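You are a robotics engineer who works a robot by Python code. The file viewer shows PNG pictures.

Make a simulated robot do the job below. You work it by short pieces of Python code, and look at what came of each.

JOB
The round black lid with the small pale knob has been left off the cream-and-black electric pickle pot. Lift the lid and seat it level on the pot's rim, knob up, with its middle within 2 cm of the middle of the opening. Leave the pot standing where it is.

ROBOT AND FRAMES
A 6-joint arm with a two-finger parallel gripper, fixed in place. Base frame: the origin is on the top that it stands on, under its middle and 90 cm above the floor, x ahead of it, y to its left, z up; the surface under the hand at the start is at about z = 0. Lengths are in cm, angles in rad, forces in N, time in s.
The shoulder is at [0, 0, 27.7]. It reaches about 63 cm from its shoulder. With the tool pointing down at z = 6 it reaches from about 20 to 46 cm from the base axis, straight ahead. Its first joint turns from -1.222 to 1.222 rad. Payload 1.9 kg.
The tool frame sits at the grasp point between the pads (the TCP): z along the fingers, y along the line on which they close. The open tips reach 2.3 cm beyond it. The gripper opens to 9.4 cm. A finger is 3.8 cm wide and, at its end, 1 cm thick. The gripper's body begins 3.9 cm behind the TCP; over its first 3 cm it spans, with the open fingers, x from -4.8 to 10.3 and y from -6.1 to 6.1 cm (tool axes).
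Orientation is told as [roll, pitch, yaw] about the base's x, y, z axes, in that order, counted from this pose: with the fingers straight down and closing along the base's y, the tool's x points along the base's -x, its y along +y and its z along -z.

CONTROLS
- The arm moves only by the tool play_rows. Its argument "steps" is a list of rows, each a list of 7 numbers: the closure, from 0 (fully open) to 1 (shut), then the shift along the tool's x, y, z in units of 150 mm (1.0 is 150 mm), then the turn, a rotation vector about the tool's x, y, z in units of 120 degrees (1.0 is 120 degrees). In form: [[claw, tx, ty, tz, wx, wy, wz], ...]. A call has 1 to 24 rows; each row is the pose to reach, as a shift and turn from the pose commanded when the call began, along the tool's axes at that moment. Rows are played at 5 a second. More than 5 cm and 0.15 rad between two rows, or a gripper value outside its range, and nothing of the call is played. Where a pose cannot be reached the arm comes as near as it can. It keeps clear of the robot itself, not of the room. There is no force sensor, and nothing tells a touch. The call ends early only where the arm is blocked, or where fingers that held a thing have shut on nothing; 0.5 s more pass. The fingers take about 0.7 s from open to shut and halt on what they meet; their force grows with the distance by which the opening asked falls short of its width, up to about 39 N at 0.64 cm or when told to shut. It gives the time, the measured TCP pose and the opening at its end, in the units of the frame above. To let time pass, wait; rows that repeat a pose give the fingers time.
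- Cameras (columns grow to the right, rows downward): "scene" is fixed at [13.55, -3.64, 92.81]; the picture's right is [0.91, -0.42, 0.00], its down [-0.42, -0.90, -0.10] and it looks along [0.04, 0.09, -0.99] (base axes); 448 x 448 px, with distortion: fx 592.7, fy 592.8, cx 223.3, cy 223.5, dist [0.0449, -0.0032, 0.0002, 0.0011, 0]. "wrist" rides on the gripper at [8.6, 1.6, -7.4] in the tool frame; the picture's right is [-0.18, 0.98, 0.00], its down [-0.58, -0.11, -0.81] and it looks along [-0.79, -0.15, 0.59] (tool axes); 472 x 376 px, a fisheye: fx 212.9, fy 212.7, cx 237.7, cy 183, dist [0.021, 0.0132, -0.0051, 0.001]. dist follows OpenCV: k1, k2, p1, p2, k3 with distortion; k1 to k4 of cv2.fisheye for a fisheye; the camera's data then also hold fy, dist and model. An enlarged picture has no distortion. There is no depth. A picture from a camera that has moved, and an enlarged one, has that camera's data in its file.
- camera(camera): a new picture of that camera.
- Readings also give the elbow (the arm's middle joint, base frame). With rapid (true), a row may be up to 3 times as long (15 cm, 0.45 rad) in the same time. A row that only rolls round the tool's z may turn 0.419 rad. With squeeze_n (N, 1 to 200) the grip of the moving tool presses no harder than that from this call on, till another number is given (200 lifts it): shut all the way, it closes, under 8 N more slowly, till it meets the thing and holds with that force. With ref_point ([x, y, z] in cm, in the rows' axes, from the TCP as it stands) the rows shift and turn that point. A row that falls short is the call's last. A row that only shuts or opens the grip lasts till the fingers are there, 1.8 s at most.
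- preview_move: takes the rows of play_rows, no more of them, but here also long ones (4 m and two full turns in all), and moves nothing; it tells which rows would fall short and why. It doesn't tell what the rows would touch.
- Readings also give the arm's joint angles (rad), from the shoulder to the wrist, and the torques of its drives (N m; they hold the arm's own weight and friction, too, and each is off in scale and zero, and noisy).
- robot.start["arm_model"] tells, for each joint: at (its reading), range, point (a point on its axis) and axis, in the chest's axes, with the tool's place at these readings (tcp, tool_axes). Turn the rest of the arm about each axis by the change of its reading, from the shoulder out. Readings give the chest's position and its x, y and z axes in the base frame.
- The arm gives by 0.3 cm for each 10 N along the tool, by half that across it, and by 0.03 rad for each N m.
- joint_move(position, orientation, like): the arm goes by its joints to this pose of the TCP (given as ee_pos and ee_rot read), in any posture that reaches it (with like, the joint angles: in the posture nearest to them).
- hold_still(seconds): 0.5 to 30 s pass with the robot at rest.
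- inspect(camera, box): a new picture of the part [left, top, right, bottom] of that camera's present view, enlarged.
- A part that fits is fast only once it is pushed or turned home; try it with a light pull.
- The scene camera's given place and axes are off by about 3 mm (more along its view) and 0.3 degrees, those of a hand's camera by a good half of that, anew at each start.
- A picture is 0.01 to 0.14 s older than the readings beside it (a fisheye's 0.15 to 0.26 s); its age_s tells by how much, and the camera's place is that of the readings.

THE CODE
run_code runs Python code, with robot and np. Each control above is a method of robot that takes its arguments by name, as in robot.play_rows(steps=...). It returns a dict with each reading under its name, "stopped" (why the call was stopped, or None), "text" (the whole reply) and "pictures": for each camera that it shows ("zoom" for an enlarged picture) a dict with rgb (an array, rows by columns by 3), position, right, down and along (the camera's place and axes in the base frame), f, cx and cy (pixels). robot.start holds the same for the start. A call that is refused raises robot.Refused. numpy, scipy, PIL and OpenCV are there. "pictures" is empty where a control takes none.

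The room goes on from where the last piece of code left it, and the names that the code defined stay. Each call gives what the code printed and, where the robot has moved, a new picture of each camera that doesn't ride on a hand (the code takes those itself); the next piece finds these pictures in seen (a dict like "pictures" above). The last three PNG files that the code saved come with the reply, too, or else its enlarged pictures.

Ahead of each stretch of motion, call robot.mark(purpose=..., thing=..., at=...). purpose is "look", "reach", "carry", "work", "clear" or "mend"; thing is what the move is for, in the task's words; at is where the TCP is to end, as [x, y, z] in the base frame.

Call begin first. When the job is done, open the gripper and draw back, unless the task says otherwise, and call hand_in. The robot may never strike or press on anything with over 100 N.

Request:
begin()

```text
The code runs in /workdir/runs/start0.
clock: 0.0
ee_pos: [23.19, 23.11, 25.63]
ee_rot: [0.002, -0.001, 0.0]
width: 9.4
joint angles: [-0.785, 0.461, 0.0, 1.6, -0.353, 1.271, 0.431]
joint torques: [-0.49, -7.48, -0.27, -2.23, 0.02, -0.03, 0.04]
elbow: [9.98, 9.69, 49.9]
chest position: [0.13, -0.04, 27.8]
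chest axes: [[1.0, 0.0, 0.0], [0.0, 1.0, 0.0], [0.0, 0.0, 1.0]]
at 0 s; pictures: scene
```

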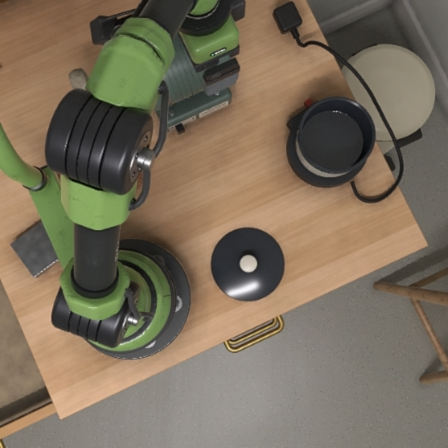

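```python
from PIL import Image
print(robot.start['text'])
print(robot.start['arm_model'])
p=robot.start['pictures']['scene']
print({k:v for k,v in p.items() if k!='rgb'})
Image.fromarray(p['rgb']).resize((1344,1344),Image.LANCZOS).save('s.png')
r1=robot.inspect(camera='scene',box=[200,215,296,311]); z1=r1['pictures']['zoom']
r2=robot.inspect(camera='scene',box=[275,85,391,201]); z2=r2['pictures']['zoom']
for z in (z1,z2): print({k:v for k,v in z.items() if k!='rgb'}, z['rgb'].shape)
Image.fromarray(z1['rgb']).save('z1.png');Image.fromarray(z2['rgb']).save('z2.png')
```

```text
clock: 0.0
ee_pos: [23.19, 23.11, 25.63]
ee_rot: [0.002, -0.001, 0.0]
width: 9.4
joint angles: [-0.785, 0.461, 0.0, 1.6, -0.353, 1.271, 0.431]
joint torques: [-0.49, -7.48, -0.27, -2.23, 0.02, -0.03, 0.04]
elbow: [9.98, 9.69, 49.9]
chest position: [0.13, -0.04, 27.8]
chest axes: [[1.0, 0.0, 0.0], [0.0, 1.0, 0.0], [0.0, 0.0, 1.0]]
{'at': [-0.7854, 0.46007, 0.0, 1.60099, -0.35238, 1.2706, 0.43179], 'range': [[-1.18682, 1.18682], [-1.46608, 2.05949], [0.0, 0.0], [0.03491, 2.56563], [-2.86234, 2.86234], [-2.86234, 2.86234], [-3.00197, 3.00197]], 'point': [[0.0, 0.0, -10.7], [0.0, 0.0, 0.0], [2.43, 2.43, 6.93], [9.63, 9.63, 22.0], [14.48, 14.48, 21.1], [23.07, 23.07, 14.62], [23.07, 23.08, 8.62]], 'axis': [[0.0, 0.0, -1.0], [-0.7071, 0.7071, 0.0], [0.0, 0.0, 0.0], [-0.7071, 0.7071, 0.0], [0.6238, 0.6238, -0.4709], [-0.3622, 0.7872, -0.4992], [0.0003, 0.0014, -1.0]], 'slides': [False, False, False, False, False, False, False], 'tcp': [23.07, 23.09, -2.08], 'tool_axes': [[-1.0, 0.0001, -0.0003], [0.0001, 1.0, 0.0014], [0.0003, 0.0014, -1.0]]}
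{'position': array([13.55, -3.64, 92.81]), 'right': array([ 0.9066, -0.4219,  0.    ]), 'down': array([-0.4197, -0.9019, -0.1022]), 'along': array([ 0.0431,  0.0927, -0.9948]), 'f': 592.7, 'cx': 223.3, 'cy': 223.5, 'fy': 592.8, 'dist': array([ 0.0449, -0.0032,  0.0002,  0.0011,  0.    ]), 'model': 'radial', 'age_s': 0.076}
{'position': array([13.55, -3.64, 92.81]), 'right': array([ 0.9066, -0.4219,  0.    ]), 'down': array([-0.4197, -0.9019, -0.1022]), 'along': array([ 0.0431,  0.0927, -0.9948]), 'f': 2768.5, 'cx': 108.8, 'cy': 39.6, 'age_s': 0.076} (448, 448, 3)
{'position': array([13.55, -3.64, 92.81]), 'right': array([ 0.9066, -0.4219,  0.    ]), 'down': array([-0.4197, -0.9019, -0.1022]), 'along': array([ 0.0431,  0.0927, -0.9948]), 'f': 2296.6, 'cx': -199.3, 'cy': 534.9, 'age_s': 0.076} (448, 448, 3)
at 0 s; pictures: s.png, z1.png, z2.png
```

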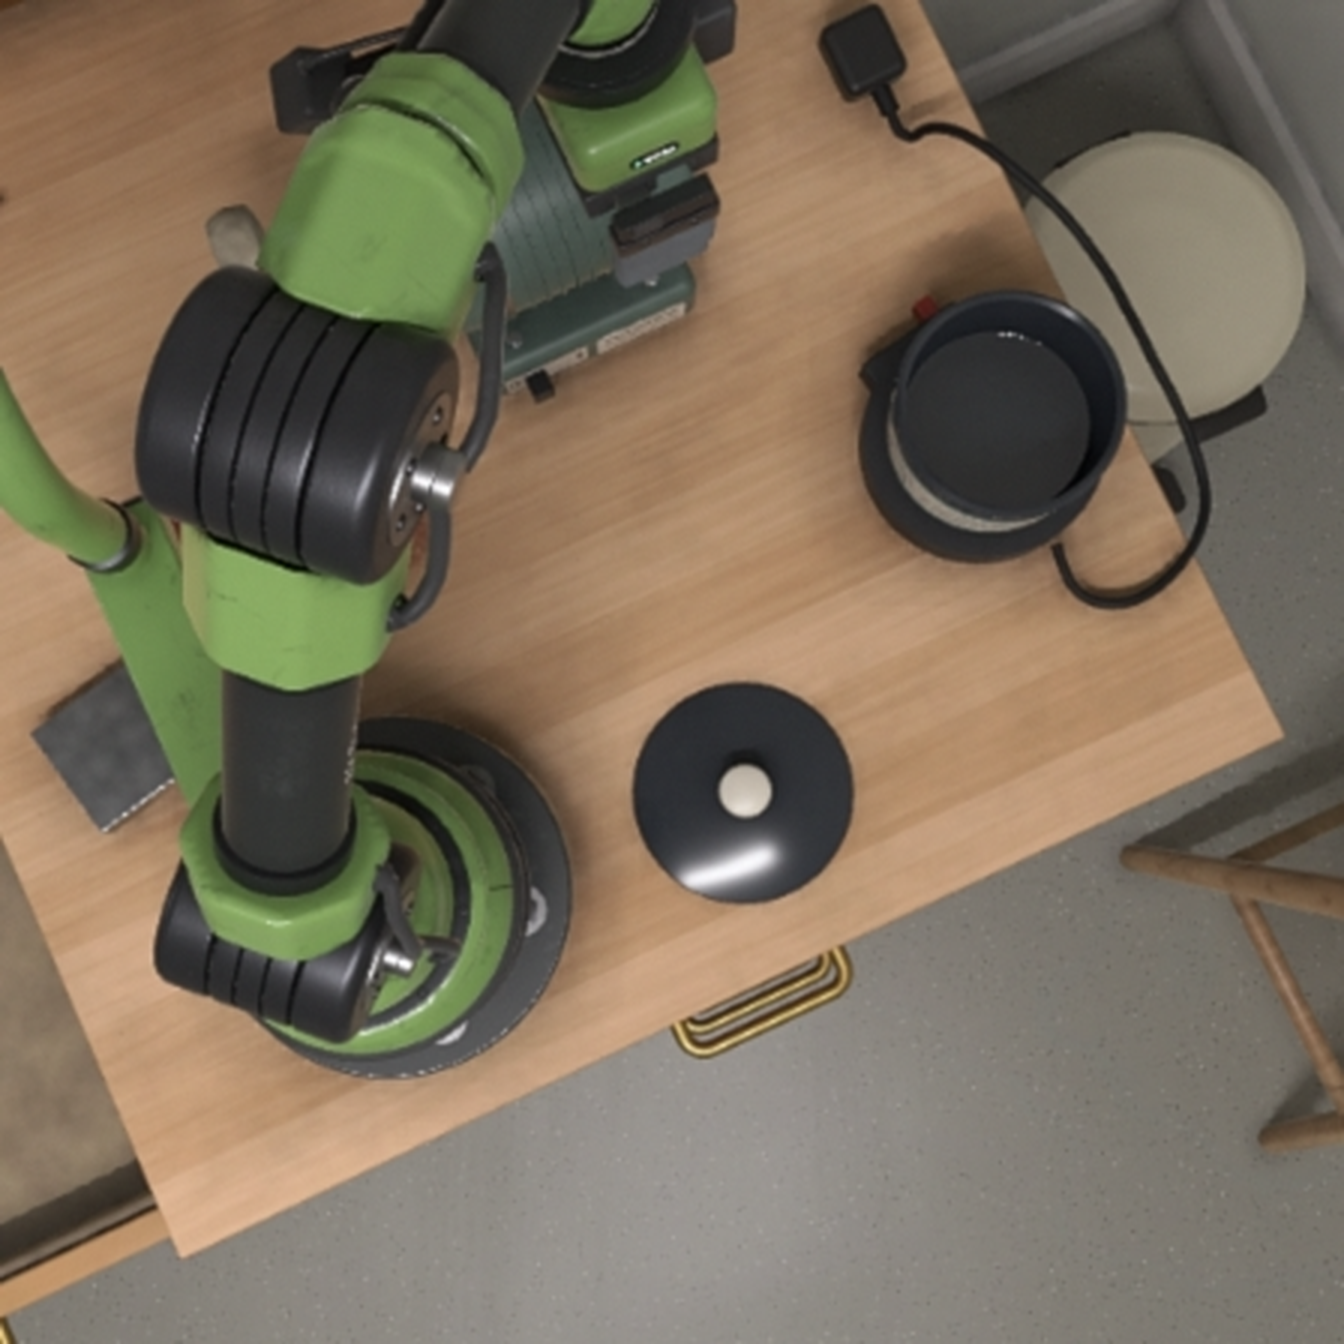

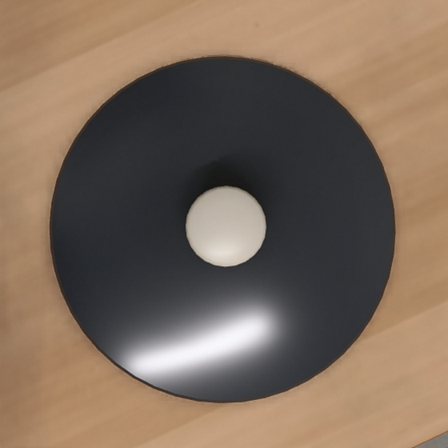

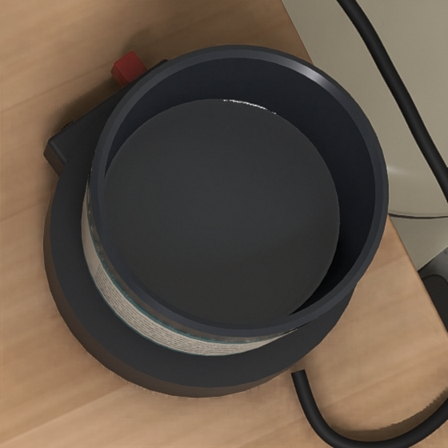

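```python
import cv2
def ray(p,u,v):
    if p.get('model')=='radial':
        K=np.array([[p['f'],0,p['cx']],[0,p['fy'],p['cy']],[0,0,1]])
        x,y=cv2.undistortPoints(np.array([[[u,v]]],float),K,np.array(p['dist']))[0,0]
    elif p.get('model'):
        K=np.array([[p['f'],0,p['cx']],[0,p['fy'],p['cy']],[0,0,1]])
        x,y=cv2.fisheye.undistortPoints(np.array([[[u,v]]],float),K,np.array(p['dist']))[0,0]
    else:
        x,y=(u-p['cx'])/p['f'],(v-p['cy'])/p['f']
    d=x*np.array(p['right'])+y*np.array(p['down'])+np.array(p['along'])
    return d/np.linalg.norm(d)
def at_z(p,u,v,z):
    d=ray(p,u,v);o=np.array(p['position']);return o+d*(z-o[2])/d[2]
for z in (0,1,3,5):
    print(z,at_z(z1,223,229,z),at_z(z1,226,226,z),np.linalg.norm(at_z(z1,51,229,z)-at_z(z1,395,229,z)),np.linalg.norm(at_z(z1,186,226,z)-at_z(z1,266,226,z)))
for z in (0,4,8,10,12,14,16):
    print(z,at_z(z2,239,191,z),np.linalg.norm(at_z(z2,90,191,z)-at_z(z2,388,191,z)), at_z(z2,199,245,z))
w=robot.camera(camera='wrist')['pictures']['wrist']; w0=w
print({k:v for k,v in w.items() if k!='rgb'})
Image.fromarray(w['rgb']).resize((944,752),Image.LANCZOS).save('w.png')
```

```text
0 [18.34750677 -2.3804595   0.        ] [18.48120027 -2.33212732  0.        ] 11.51103963614662 2.677281929565828
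1 [18.29581507 -2.39403067  1.        ] [18.42806806 -2.34621926  1.        ] 11.387011625844426 2.6484350172765687
3 [18.19243167 -2.42117302  3.        ] [18.32180364 -2.37440313  3.        ] 11.13895560524004 2.590741192698056
5 [18.08904827 -2.44831536  5.        ] [18.21553922 -2.402587    5.        ] 10.890899584635651 2.533047368119547
0 [3.99831259e+01 1.03109084e+01 1.42108547e-14] 12.294368105736107 [37.49315082  8.9668823   0.        ]
4 [38.84388978  9.70964093  4.        ] 11.76449554434245 [36.46122965  8.42354075  4.        ]
8 [37.70465367  9.10837346  8.        ] 11.234622982948801 [35.42930849  7.8801992   8.        ]
10 [37.13503561  8.80773973 10.        ] 10.969686702251986 [34.9133479   7.60852843 10.        ]
12 [36.56541756  8.50710599 12.        ] 10.704750421555158 [34.39738732  7.33685765 12.        ]
14 [35.9957995   8.20647226 14.        ] 10.439814140858337 [33.88142674  7.06518688 14.        ]
16 [35.42618145  7.90583853 16.        ] 10.174877860161514 [33.36546616  6.7935161  16.        ]
{'position': array([14.47, 24.77, 33.05]), 'right': array([ 1.846e-01,  9.828e-01, -4.000e-04]), 'down': array([ 0.5806, -0.1087,  0.8069]), 'along': array([ 0.7931, -0.1492, -0.5907]), 'f': 212.9, 'cx': 237.7, 'cy': 183.0, 'fy': 212.7, 'dist': array([ 0.021 ,  0.0132, -0.0051,  0.001 ]), 'model': 'fisheye', 'age_s': 0.18}
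at 0 s; pictures: w.png
```

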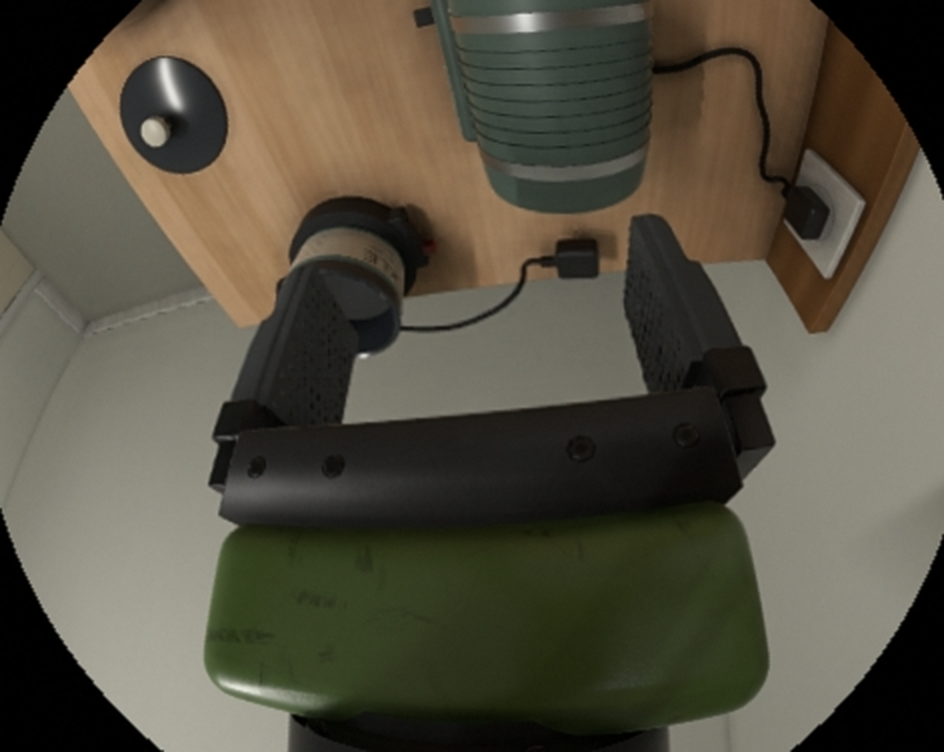

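```python
a=robot.inspect(camera='wrist',box=[50,20,126,96])['pictures']['zoom']
b=robot.inspect(camera='wrist',box=[125,85,229,189])['pictures']['zoom']
for z in (a,b): print({k:v for k,v in z.items() if k!='rgb'}, z['rgb'].shape)
Image.fromarray(a['rgb']).resize((a['rgb'].shape[1]*2,a['rgb'].shape[0]*2),Image.LANCZOS).save('a.png');Image.fromarray(b['rgb']).resize((b['rgb'].shape[1]*2,b['rgb'].shape[0]*2),Image.LANCZOS).save('b.png')
```

```text
{'position': array([14.47, 24.77, 33.05]), 'right': array([ 1.846e-01,  9.828e-01, -4.000e-04]), 'down': array([ 0.5806, -0.1087,  0.8069]), 'along': array([ 0.7931, -0.1492, -0.5907]), 'f': 282.7, 'cx': 606.0, 'cy': 606.0, 'age_s': 0.18} (472, 472, 3)
{'position': array([14.47, 24.77, 33.05]), 'right': array([ 1.846e-01,  9.828e-01, -4.000e-04]), 'down': array([ 0.5806, -0.1087,  0.8069]), 'along': array([ 0.7931, -0.1492, -0.5907]), 'f': 806.0, 'cx': 504.6, 'cy': 443.1, 'age_s': 0.18} (472, 472, 3)
at 0 s; pictures: a.png, b.png
```

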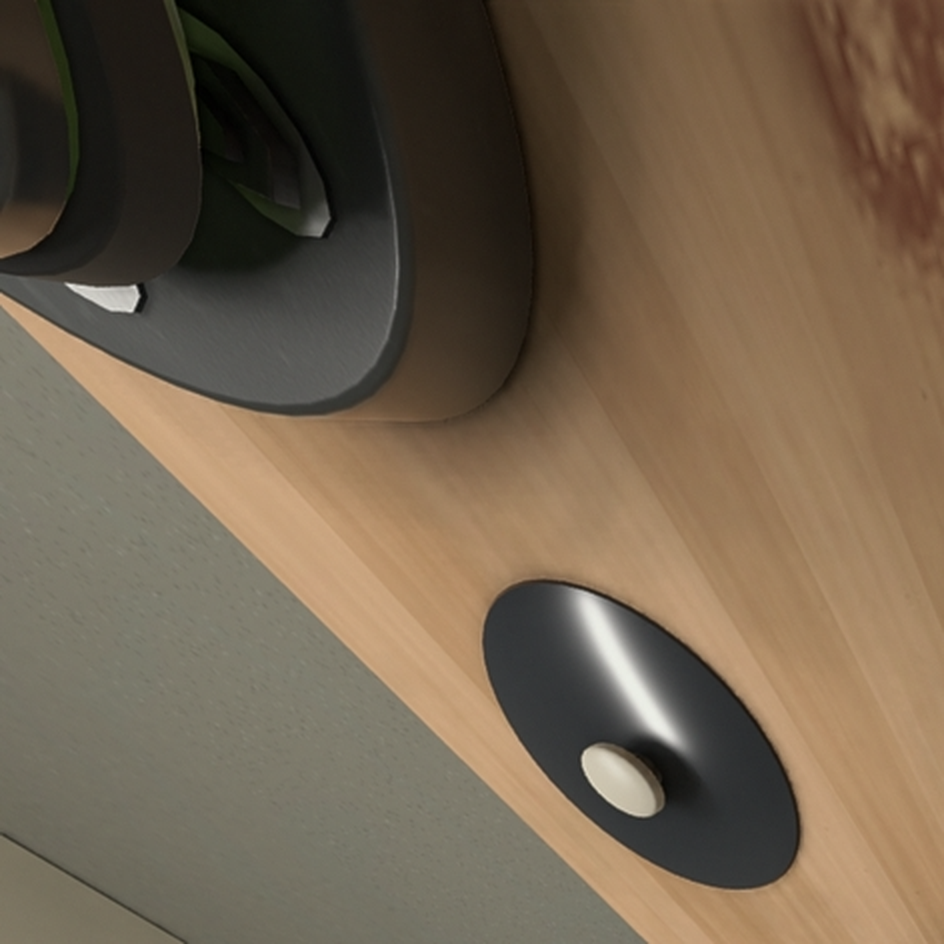

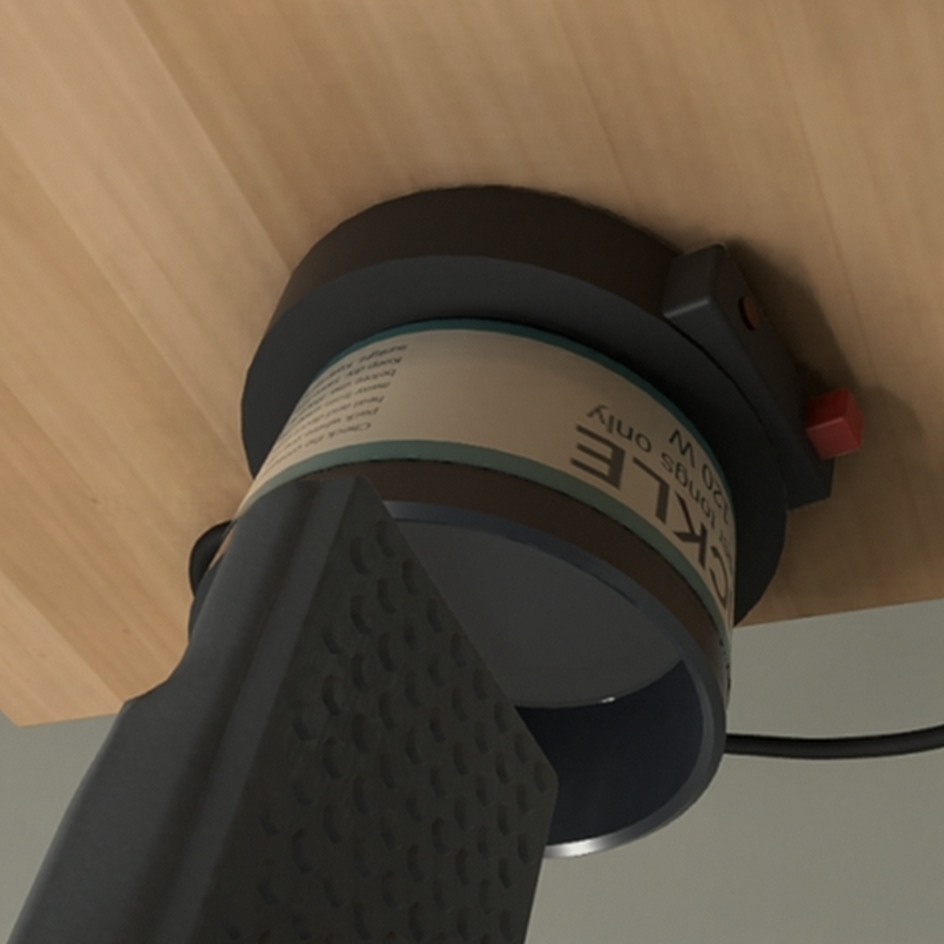

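```python
from scipy.optimize import least_squares
def fit(obs,x0):
    def res(x):
        out=[]
        for p,pts in obs:
            for u,v in pts:
                q=at_z(p,u,v,x[2]); out.append(np.hypot(q[0]-x[0],q[1]-x[1])-x[3])
        return out
    s=least_squares(res,x0); return s.x.round(2),np.round(s.fun,2)
def h(pts,k=2): return [((u+.5)/k-.5,(v+.5)/k-.5) for u,v in pts]
def proj(p,P):
    d=np.atleast_2d(P)-np.array(p['position'])
    c=np.stack([d@np.array(p['right']),d@np.array(p['down']),d@np.array(p['along'])],1)
    return np.stack([c[:,0]/c[:,2]*p['f']+p['cx'],c[:,1]/c[:,2]*p['f']+p['cy']],1)
def contour(img,mask,seed,n=40):
    k,lab=cv2.connectedComponents(mask.astype(np.uint8))
    m=(lab==lab[seed[1],seed[0]]).astype(np.uint8)
    c=max(cv2.findContours(m,cv2.RETR_EXTERNAL,cv2.CHAIN_APPROX_NONE)[0],key=len)[:,0]
    return c[::max(1,len(c)//n)]
def dark(p): 
    i=p['rgb'].astype(int); return (i[...,0]-i[...,2])<18
lidS=contour(z1['rgb'],dark(z1),(120,200)); lidW=contour(a['rgb'],dark(a),(360,410))
print('lid',fit([(z1,lidS),(a,lidW)],[18,-2,1,5.6]))
knS=[(186,226),(266,226),(226,186),(226,266)]
knW=h([(581,762),(598,743),(628,757),(656,800),(645,817),(612,805),(590,783)])
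print('knob',fit([(z1,knS),(a,knW)],[18,-2,4,1.3]))
potS=[(90,191),(388,191),(239,45),(239,337),(133,88),(344,88),(345,294),(134,296)]
potW=h([(400,501),(500,516),(600,560),(680,625),(724,720),(705,790),(650,836),(570,857)])
print('pot',fit([(z2,potS),(b,potW)],[37,9,10,5.5]))
def overlay(p,circs,name,k=2):
    im=cv2.resize(p['rgb'],None,fx=k,fy=k,interpolation=cv2.INTER_CUBIC)
    t=np.linspace(0,2*np.pi,90)
    for c in circs:
        P=np.stack([c[0]+c[3]*np.cos(t),c[1]+c[3]*np.sin(t),c[2]+0*t],1)
        for u,v in proj(p,P): cv2.circle(im,(int(round((u+.5)*k-.5)),int(round((v+.5)*k-.5))),1,(0,255,0),-1)
    Image.fromarray(im).save(name)
pot=fit([(z2,potS),(b,potW)],[37,9,10,5.5])[0]
overlay(z2,[pot],'o1.png');overlay(b,[pot],'o2.png')
```

```text
lid (array([18.34, -2.36,  0.41,  5.64]), array([ 0.06,  0.07,  0.06,  0.05,  0.06,  0.08,  0.08,  0.07,  0.08,
        0.08,  0.1 ,  0.1 ,  0.07,  0.08,  0.1 ,  0.09,  0.08,  0.08,
        0.07,  0.08,  0.08,  0.05,  0.04,  0.03,  0.04,  0.04,  0.02,
        0.  ,  0.01,  0.02,  0.02,  0.03,  0.02,  0.01,  0.01,  0.03,
        0.02,  0.03,  0.03,  0.04,  0.06, -0.07, -0.09, -0.09, -0.07,
       -0.05, -0.03, -0.03, -0.02, -0.08, -0.05, -0.01, -0.05, -0.08,
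        0.02,  0.03, -0.08, -0.07, -0.06, -0.04, -0.  , -0.03, -0.05,
       -0.05, -0.03, -0.01, -0.  , -0.01, -0.07, -0.02, -0.05, -0.08,
       -0.02, -0.03, -0.09, -0.06, -0.1 , -0.07, -0.11, -0.08, -0.1 ,
       -0.11, -0.08]))
knob (array([18.33, -2.37,  3.24,  1.32]), array([-0.01, -0.04, -0.04, -0.02, -0.07,  0.02,  0.07, -0.04,  0.04,
        0.08,  0.01]))
pot (array([37.15,  8.82,  9.8 ,  5.47]), array([-0.  ,  0.05,  0.1 , -0.04,  0.01,  0.13, -0.05,  0.05,  0.02,
        0.04, -0.02, -0.06, -0.08, -0.07, -0.02, -0.05]))
at 0 s; pictures: o1.png, o2.png
```

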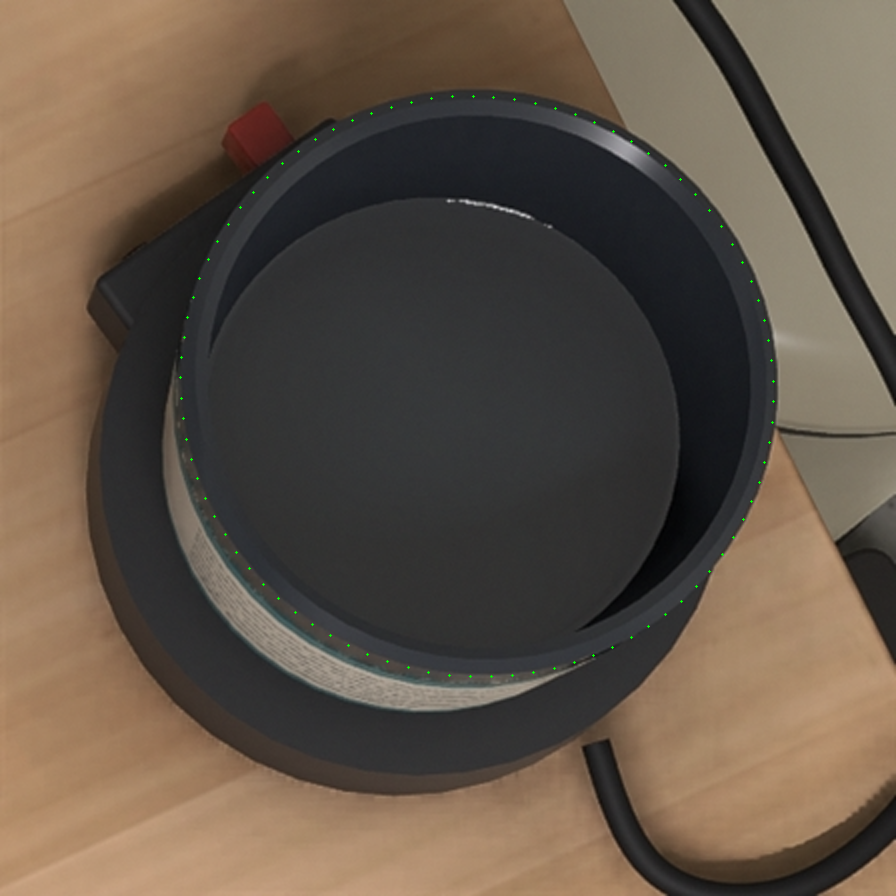

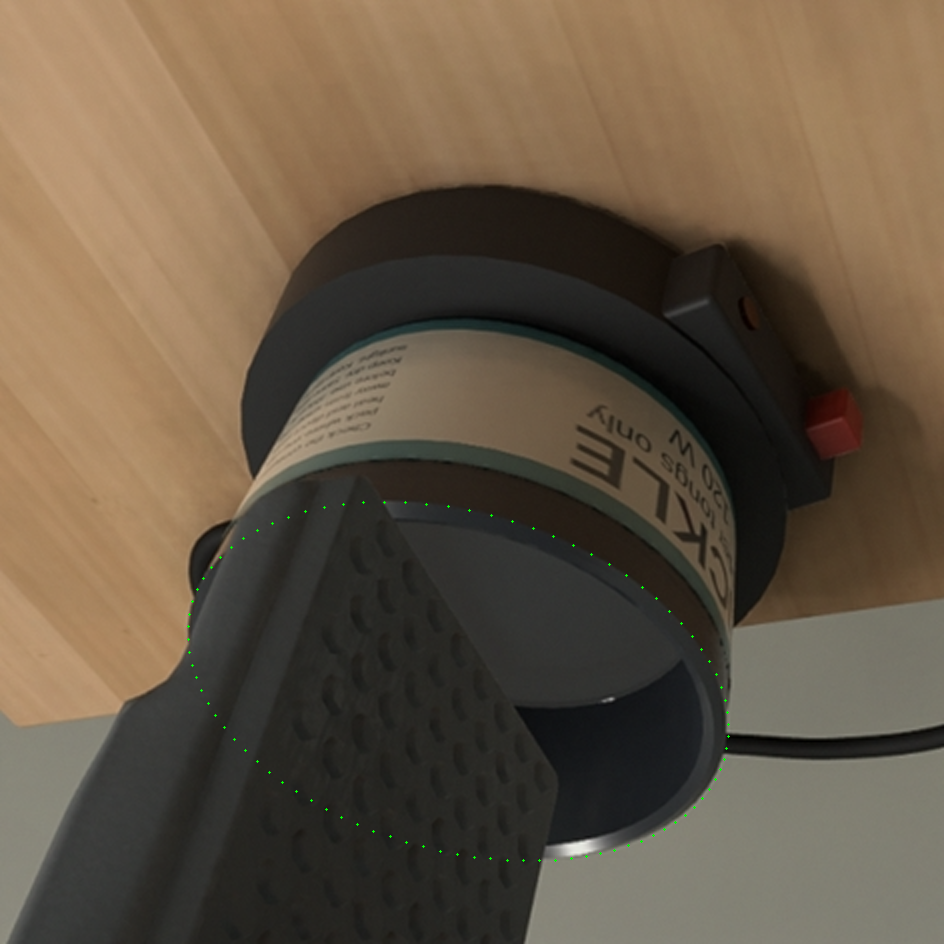

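```python
from scipy.spatial.transform import Rotation as Rot, Slerp
R0=np.diag([-1.,1,-1])
def Rm(rpy): return Rot.from_euler('xyz',rpy).as_matrix()@R0
cur=[np.array([23.19,23.11,25.63]),Rm([0.002,-0.001,0])]
def rows(poses,base=None):
    p0,Rr=base or cur
    return [[float(c)]+list(Rr.T@(np.array(p)-p0)/15)+list(Rot.from_matrix(Rr.T@R).as_rotvec()/np.radians(120)) for c,p,R in poses]
for yaw in (0,-0.5,-0.9,-1.2,-1.57,0.5,0.9,1.2,1.57):
    R=Rm([0,0,yaw])
    r=robot.preview_move(steps=rows([(0.4,[20,-2.36,16],R),(0.4,[18.34,-2.36,9],R),(0.4,[18.34,-2.36,4],R),(0.7,[20,-2,17],R),(0.7,[37.2,8.9,18],R),(0.7,[37.2,8.9,13.5],R)]))
    print(yaw,r['text'])
```

```text
0 would fall short: row 3 (row 3: the arm would meet the robot's body; short by 3.7 cm and 0.0 rad; another posture of the arm reaches the last pose)
-0.5 every row is in reach
-0.9 every row is in reach
-1.2 every row is in reach
-1.57 every row is in reach
0.5 every row is in reach
0.9 every row is in reach
1.2 every row is in reach
1.57 every row is in reach
at 0 s; pictures: scene
```

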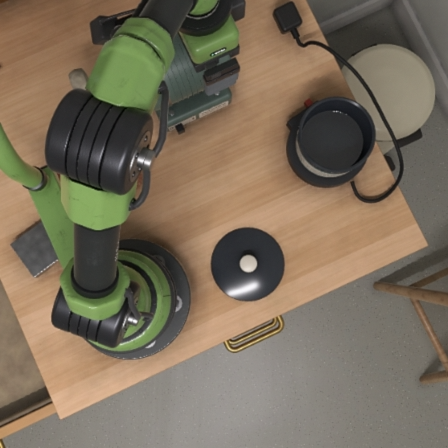

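```python
def play(poses,**k):
    global cur
    r=robot.play_rows(steps=rows(poses),**k)
    cur=[np.array(poses[-1][1],float),poses[-1][2]]
    print(r['text'],'\nstopped:',r['stopped']); return r
def bez(P,t):
    P=[np.array(p,float) for p in P]
    while len(P)>1: P=[(1-t)*P[i]+t*P[i+1] for i in range(len(P)-1)]
    return P[0]
def path(ctrl,R1,c0,c1,n):
    sl=Slerp([0,1],Rot.from_matrix([cur[1],R1])); out=[]
    for i in range(1,n+1):
        t=i/n; s=t*t*(3-2*t)
        out.append((c0+(c1-c0)*s,bez([cur[0]]+ctrl,s),sl(s).as_matrix()))
    return out
Rg=Rm([0,0,1.0])
ps=path([[22,8,26],[18.34,-2.36,21],[18.34,-2.36,9]],Rg,0,0.4,16)
print(np.round([p[1] for p in ps],1))
pv=robot.preview_move(steps=rows(ps))['text'];print(pv)
if 'every row' in pv:
    robot.mark(purpose='reach',thing="the lid's knob",at=[18.34,-2.36,4.3])
    r=play(ps)
    w=robot.camera(camera='wrist')['pictures']['wrist']; w1=w
    Image.fromarray(w['rgb']).resize((944,752),Image.LANCZOS).save('w.png')
```

```text
[[23.1 22.6 25.6]
 [23.  21.2 25.6]
 [22.8 19.1 25.6]
 [22.5 16.4 25.4]
 [22.  13.4 25. ]
 [21.5 10.4 24.3]
 [20.9  7.4 23.3]
 [20.3  4.7 22. ]
 [19.7  2.4 20.3]
 [19.2  0.6 18.3]
 [18.9 -0.8 16.2]
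 [18.6 -1.6 14.1]
 [18.4 -2.1 12.1]
 [18.4 -2.3 10.5]
 [18.3 -2.4  9.4]
 [18.3 -2.4  9. ]]
every row is in reach
clock: 4.0
ee_pos: [18.26, -2.39, 9.0]
ee_rot: [0.005, 0.001, 1.001]
width: 5.87
joint angles: [0.127, 0.686, 0.0, 2.56, 0.017, -0.117, -1.089]
joint torques: [-0.47, -5.32, -0.26, 0.4, -0.01, -0.08, 0.07]
elbow: [18.28, -2.27, 46.28]
joints allow a turn about the tool's z of: [4.189, -1.92]
chest position: [0.13, -0.04, 27.8]
chest axes: [[1.0, 0.0, 0.0], [0.0, 1.0, 0.0], [0.0, 0.0, 1.0]] 
stopped: None
at 4 s; pictures: scene, w.png
```

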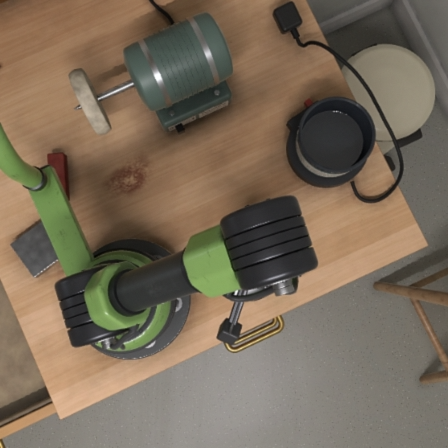

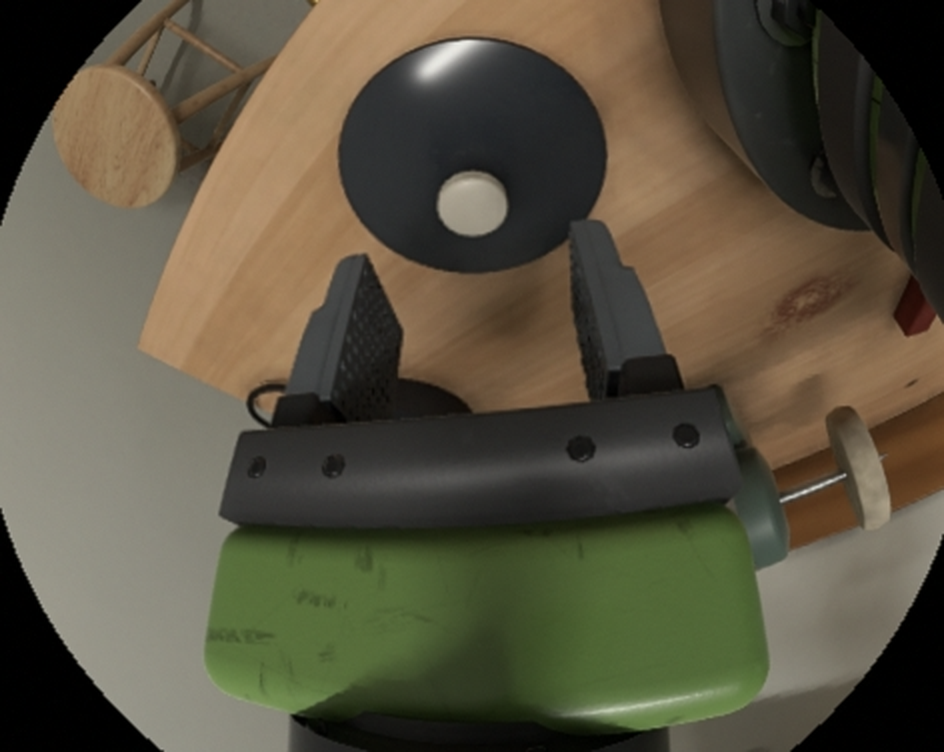

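```python
c=robot.inspect(camera='wrist',box=[160,5,315,160])['pictures']['zoom']
d=robot.inspect(camera='wrist',box=[200,60,276,136])['pictures']['zoom']
lidC=contour(c['rgb'],dark(c)&(c['rgb'].sum(2)<190),(150,230))
g=d['rgb'].astype(int); knD=contour(d['rgb'],(g[...,2]>110),(236,250))
print(lidC.tolist())
L=fit([(z1,lidS),(a,lidW),(c,lidC)],[18,-2,1,5.6]);print(L)
print(fit([(a,lidW),(c,lidC)],[18,-2,1,5.6])[0])
K=fit([(z1,knS),(a,knW),(d,knD[::4])],[18,-2,3,1.3]);print(K)
print(fit([(a,knW),(d,knD[::4])],[18,-2,3,1.3])[0])
overlay(c,[L[0],K[0]],'o1.png');overlay(d,[K[0]],'o2.png')
Image.fromarray(a['rgb'][350:430,275:355]).resize((880,880),Image.BICUBIC).point(lambda v:int(255*(v/255)**0.6)).save('o3.png')
```

```text
[[219, 85], [175, 96], [131, 122], [95, 165], [77, 209], [71, 253], [77, 297], [96, 341], [133, 384], [177, 409], [221, 419], [265, 416], [309, 400], [343, 389], [343, 433], [351, 471], [367, 449], [361, 412], [356, 392], [348, 369], [362, 372], [369, 402], [382, 443], [390, 463], [390, 430], [393, 423], [383, 419], [394, 408], [421, 428], [439, 464], [429, 436], [401, 401], [383, 357], [377, 328], [392, 284], [394, 240], [385, 196], [362, 152], [324, 114], [280, 92], [236, 85]]
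(array([18.03, -1.53,  2.16,  5.62]), array([-0.69, -0.77, -0.84, -0.9 , -0.91, -0.88, -0.85, -0.79, -0.71,
       -0.61, -0.5 , -0.39, -0.29, -0.15,  0.01,  0.16,  0.3 ,  0.42,
        0.51,  0.62,  0.69,  0.73,  0.78,  0.8 ,  0.83,  0.84,  0.79,
        0.74,  0.69,  0.64,  0.55,  0.47,  0.36,  0.23,  0.09, -0.04,
       -0.21, -0.35, -0.47, -0.58, -0.66, -0.34, -0.46, -0.59, -0.68,
       -0.75, -0.79, -0.85, -0.87, -0.96, -0.95, -0.92, -0.95, -0.96,
       -0.83, -0.77, -0.81, -0.73, -0.64, -0.53, -0.4 , -0.31, -0.2 ,
       -0.05,  0.12,  0.23,  0.29,  0.31,  0.27,  0.33,  0.29,  0.25,
        0.29,  0.25,  0.15,  0.13,  0.05,  0.02, -0.07, -0.1 , -0.19,
       -0.27, -0.33,  0.99,  1.05,  1.05,  0.96,  0.79,  0.58,  0.27,
       -0.17, -0.8 , -1.44, -1.94, -2.26, -2.26, -1.63,  0.13,  2.47,
        1.66, -0.23, -1.1 , -1.97, -1.42, -0.33,  1.83,  3.17,  1.49,
        1.29,  0.78,  0.75,  2.5 ,  4.95,  3.14,  0.76, -0.95, -1.45,
       -0.94, -0.51, -0.11,  0.26,  0.58,  0.81,  0.94]))
[17.94 -1.15  2.26  5.52]
(array([18.27, -2.44,  3.12,  1.3 ]), array([-0.02,  0.01,  0.08, -0.09, -0.07, -0.04,  0.03,  0.01,  0.15,
        0.17,  0.06,  0.03,  0.03, -0.09, -0.14, -0.13, -0.07, -0.02,
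        0.01,  0.02,  0.04,  0.02]))
[18.25 -2.46  3.12  1.3 ]
at 4 s; pictures: o1.png, o2.png, o3.png
```

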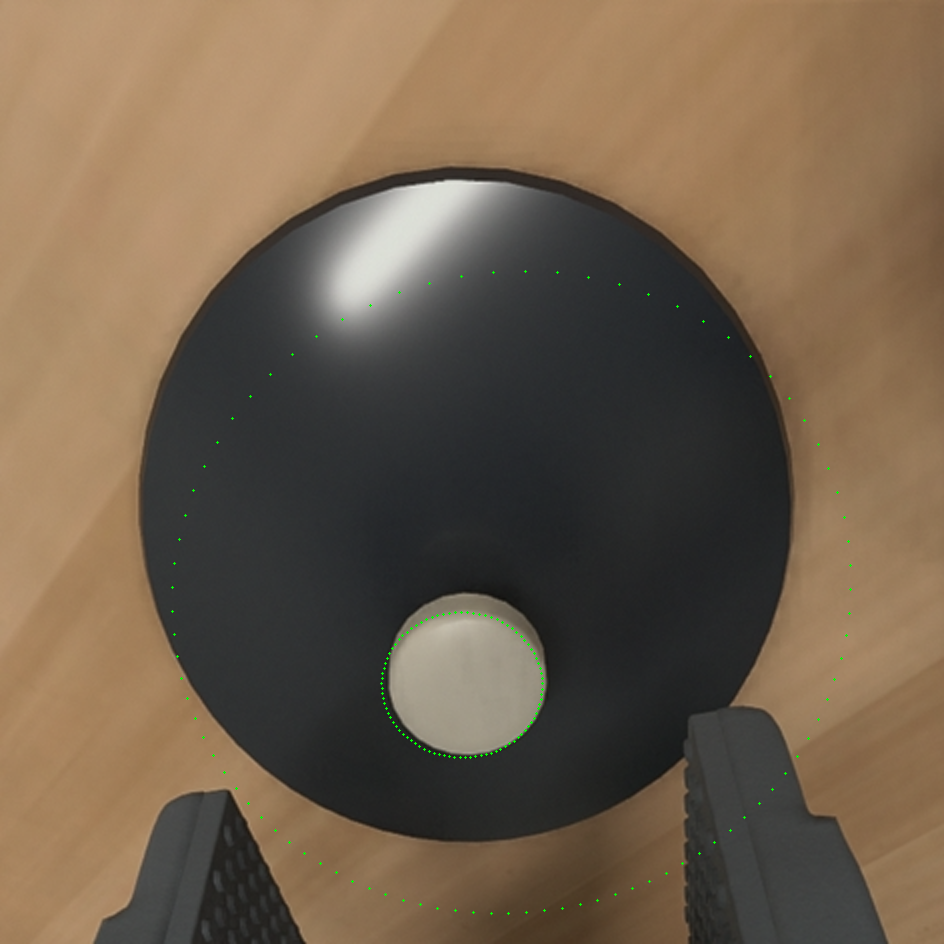

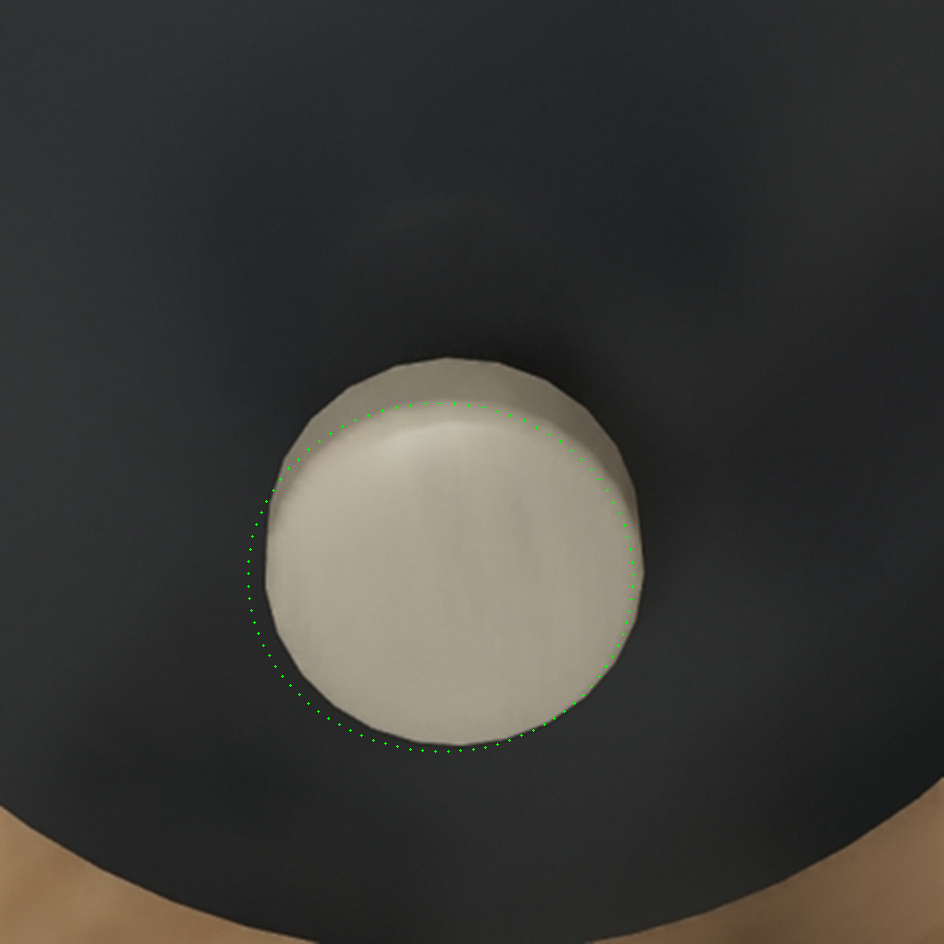

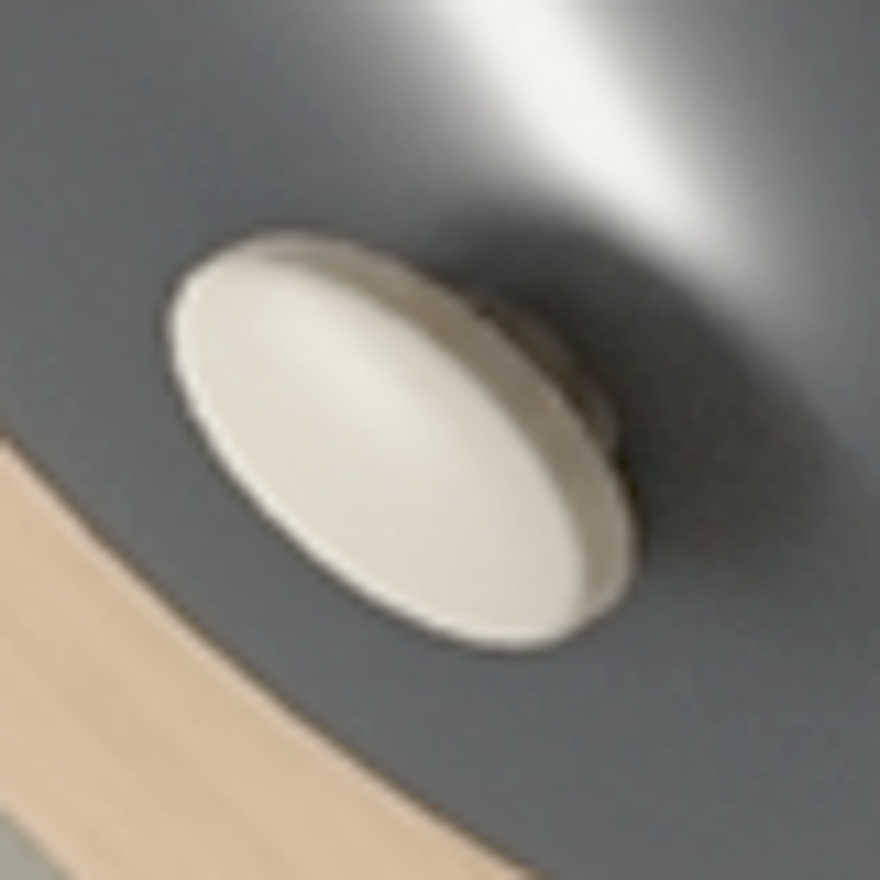

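```python
lidC2=np.array([q for q in lidC if not(q[0]>335 and q[1]>345)])
print(fit([(z1,lidS),(a,lidW),(c,lidC2)],[18,-2,1,5.6])[0], fit([(a,lidW),(c,lidC2)],[18,-2,1,5.6])[0], fit([(z1,lidS),(c,lidC2)],[18,-2,1,5.6])[0])
for z in (1.0,1.4,1.8,2.2,2.6):
    q=at_z(a,327.7,383.6,z); q2=at_z(d,*h([(450,358)])[0],z); print(z,np.hypot(q[0]-18.27,q[1]+2.42),np.hypot(q2[0]-18.22,q2[1]+2.42))
# finger tips in the wrist picture
for uv in [(692,714),(228,791)]:
    for z in (6.5,6.7,6.9):
        q=at_z(c,*h([uv])[0],z); print(uv,z,(Rg.T@(q-np.array(r['ee_pos']))).round(2))
```

```text
[18.31 -2.4   0.34  5.64] [18.31 -2.45  0.31  5.61] [18.31 -2.34  0.04  5.72]
1.0 0.3244585597060043 0.4570650744311251
1.4 0.5828759262461876 0.6661612598604787
1.8 0.8977924423359774 0.8752915598272216
2.2 1.2264314613223264 1.084436237850035
2.6 1.5601451614558897 1.2935883201048208
(692, 714) 6.5 [1.3  3.14 2.5 ]
(692, 714) 6.7 [1.45 3.11 2.3 ]
(692, 714) 6.9 [1.59 3.09 2.1 ]
(228, 791) 6.5 [ 1.26 -2.99  2.5 ]
(228, 791) 6.7 [ 1.41 -2.9   2.3 ]
(228, 791) 6.9 [ 1.55 -2.81  2.1 ]
at 4 s; pictures: none, as the robot has not moved
```

```python
G=np.array([18.3,-2.41,4.25])
ps=path([G],Rg,0.4,0.5,5)+[(1.0,G,Rg)]
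pv=robot.preview_move(steps=rows(ps))['text'];print(pv)
if 'every row' in pv:
    robot.mark(purpose='reach',thing="the lid's knob",at=list(G))
    r=play(ps,squeeze_n=28); rg=r
    w=robot.camera(camera='wrist')['pictures']['wrist']; w2=w
    Image.fromarray(w['rgb']).resize((944,752),Image.LANCZOS).save('w.png')
    e=robot.inspect(camera='wrist',box=[130,20,340,230])['pictures']['zoom']
    overlay(e,[[18.3,-2.41,0.3,5.64],[18.27,-2.42,3.12,1.3]],'o1.png')
```

```text
every row is in reach
clock: 5.5
ee_pos: [18.33, -2.48, 5.54]
ee_rot: [0.004, 0.0, 1.004]
width: 4.75
joint angles: [0.138, 0.869, 0.0, 2.531, 0.068, -0.295, -1.059]
joint torques: [-0.28, -5.91, -0.22, 0.77, -0.05, -0.11, 0.06]
elbow: [21.08, -2.7, 42.53]
joints allow a turn about the tool's z of: [0.524, -1.92]
chest position: [0.13, -0.04, 27.8]
chest axes: [[1.0, 0.0, 0.0], [0.0, 1.0, 0.0], [0.0, 0.0, 1.0]]
stopped in row 5: the arm was blocked; the commanded pose is now the measured one 
stopped: stopped in row 5: the arm was blocked; the commanded pose is now the measured one
at 5 s; pictures: scene, w.png, o1.png
```

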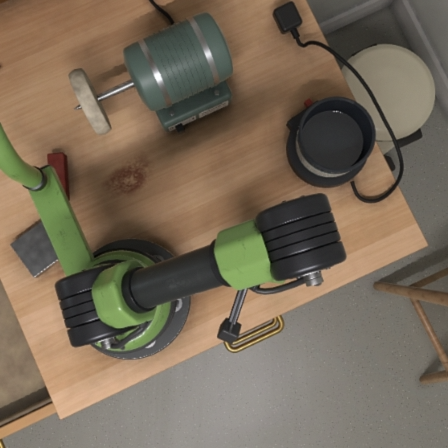

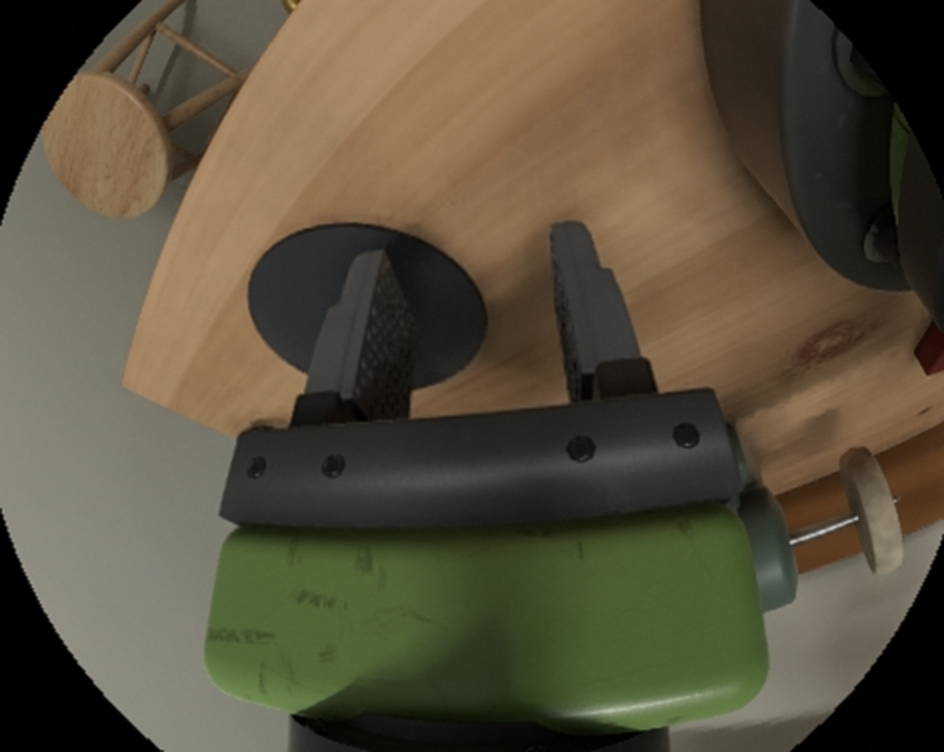

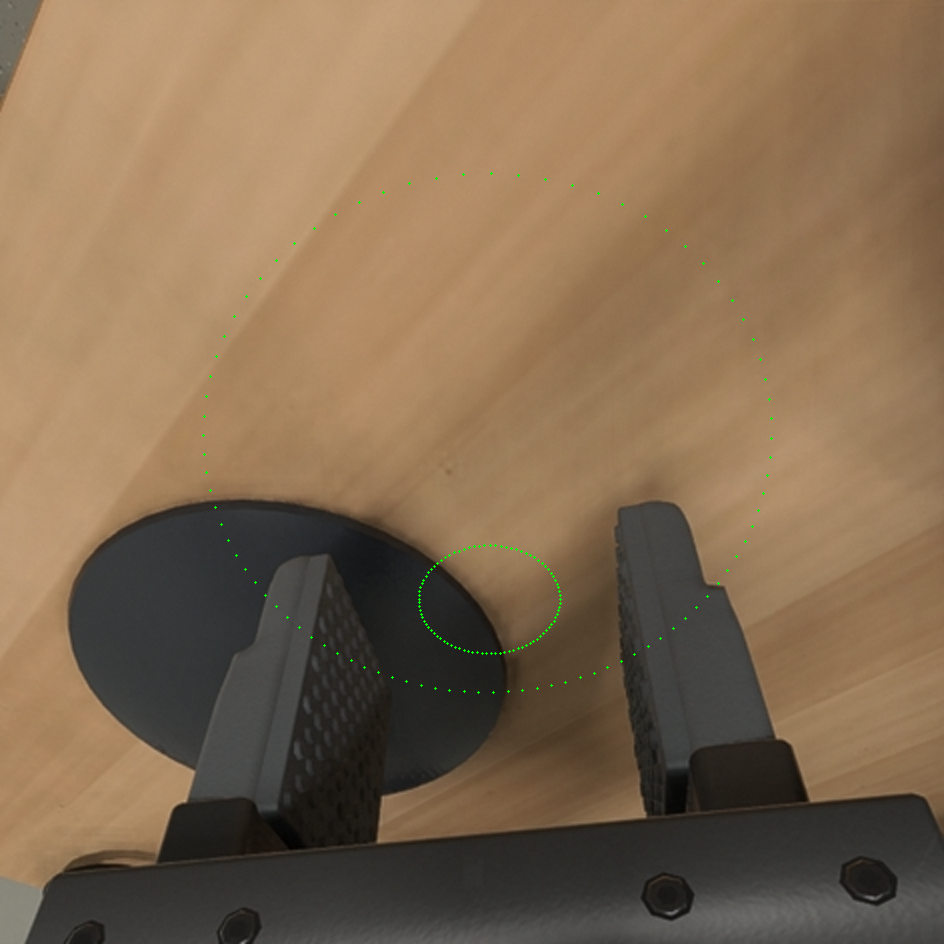

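```python
cur=[np.array(r['ee_pos'],float),Rm(r['ee_rot'])]
e2=robot.inspect(camera='wrist',box=[115,85,255,225])['pictures']['zoom']
pts=h([(68,615),(85,560),(140,516),(240,499),(340,511),(430,552),(488,612),(507,680),(485,745),(420,786),(160,750),(100,692)])
for z in (0.15,0.3):
    P=np.array([at_z(e,u,v,z) for u,v in pts])
    s=least_squares(lambda x:np.hypot(P[:,0]-x[0],P[:,1]-x[1])-x[2],[25,0,5.6]);print(z,s.x.round(2),s.fun.round(2))
overlay(e2,[[s.x[0],s.x[1],0.3,s.x[2]],[s.x[0],s.x[1],3.12,1.3]],'o1.png')
s2=robot.inspect(camera='scene',box=[200,150,380,330])['pictures']['zoom']
overlay(s2,[[s.x[0],s.x[1],0.3,s.x[2]],pot],'o2.png')
s3=robot.inspect(camera='scene',box=[275,85,391,201])['pictures']['zoom']
overlay(s3,[pot],'o3.png')
```

```text
0.15 [25.73 -1.88  5.72] [-0.01  0.02  0.04 -0.02  0.03  0.05 -0.02 -0.11  0.01  0.06  0.06 -0.12]
0.3 [25.58 -1.97  5.66] [-0.01  0.02  0.04 -0.02  0.03  0.05 -0.02 -0.11  0.01  0.06  0.06 -0.11]
at 5 s; pictures: o1.png, o2.png, o3.png
```

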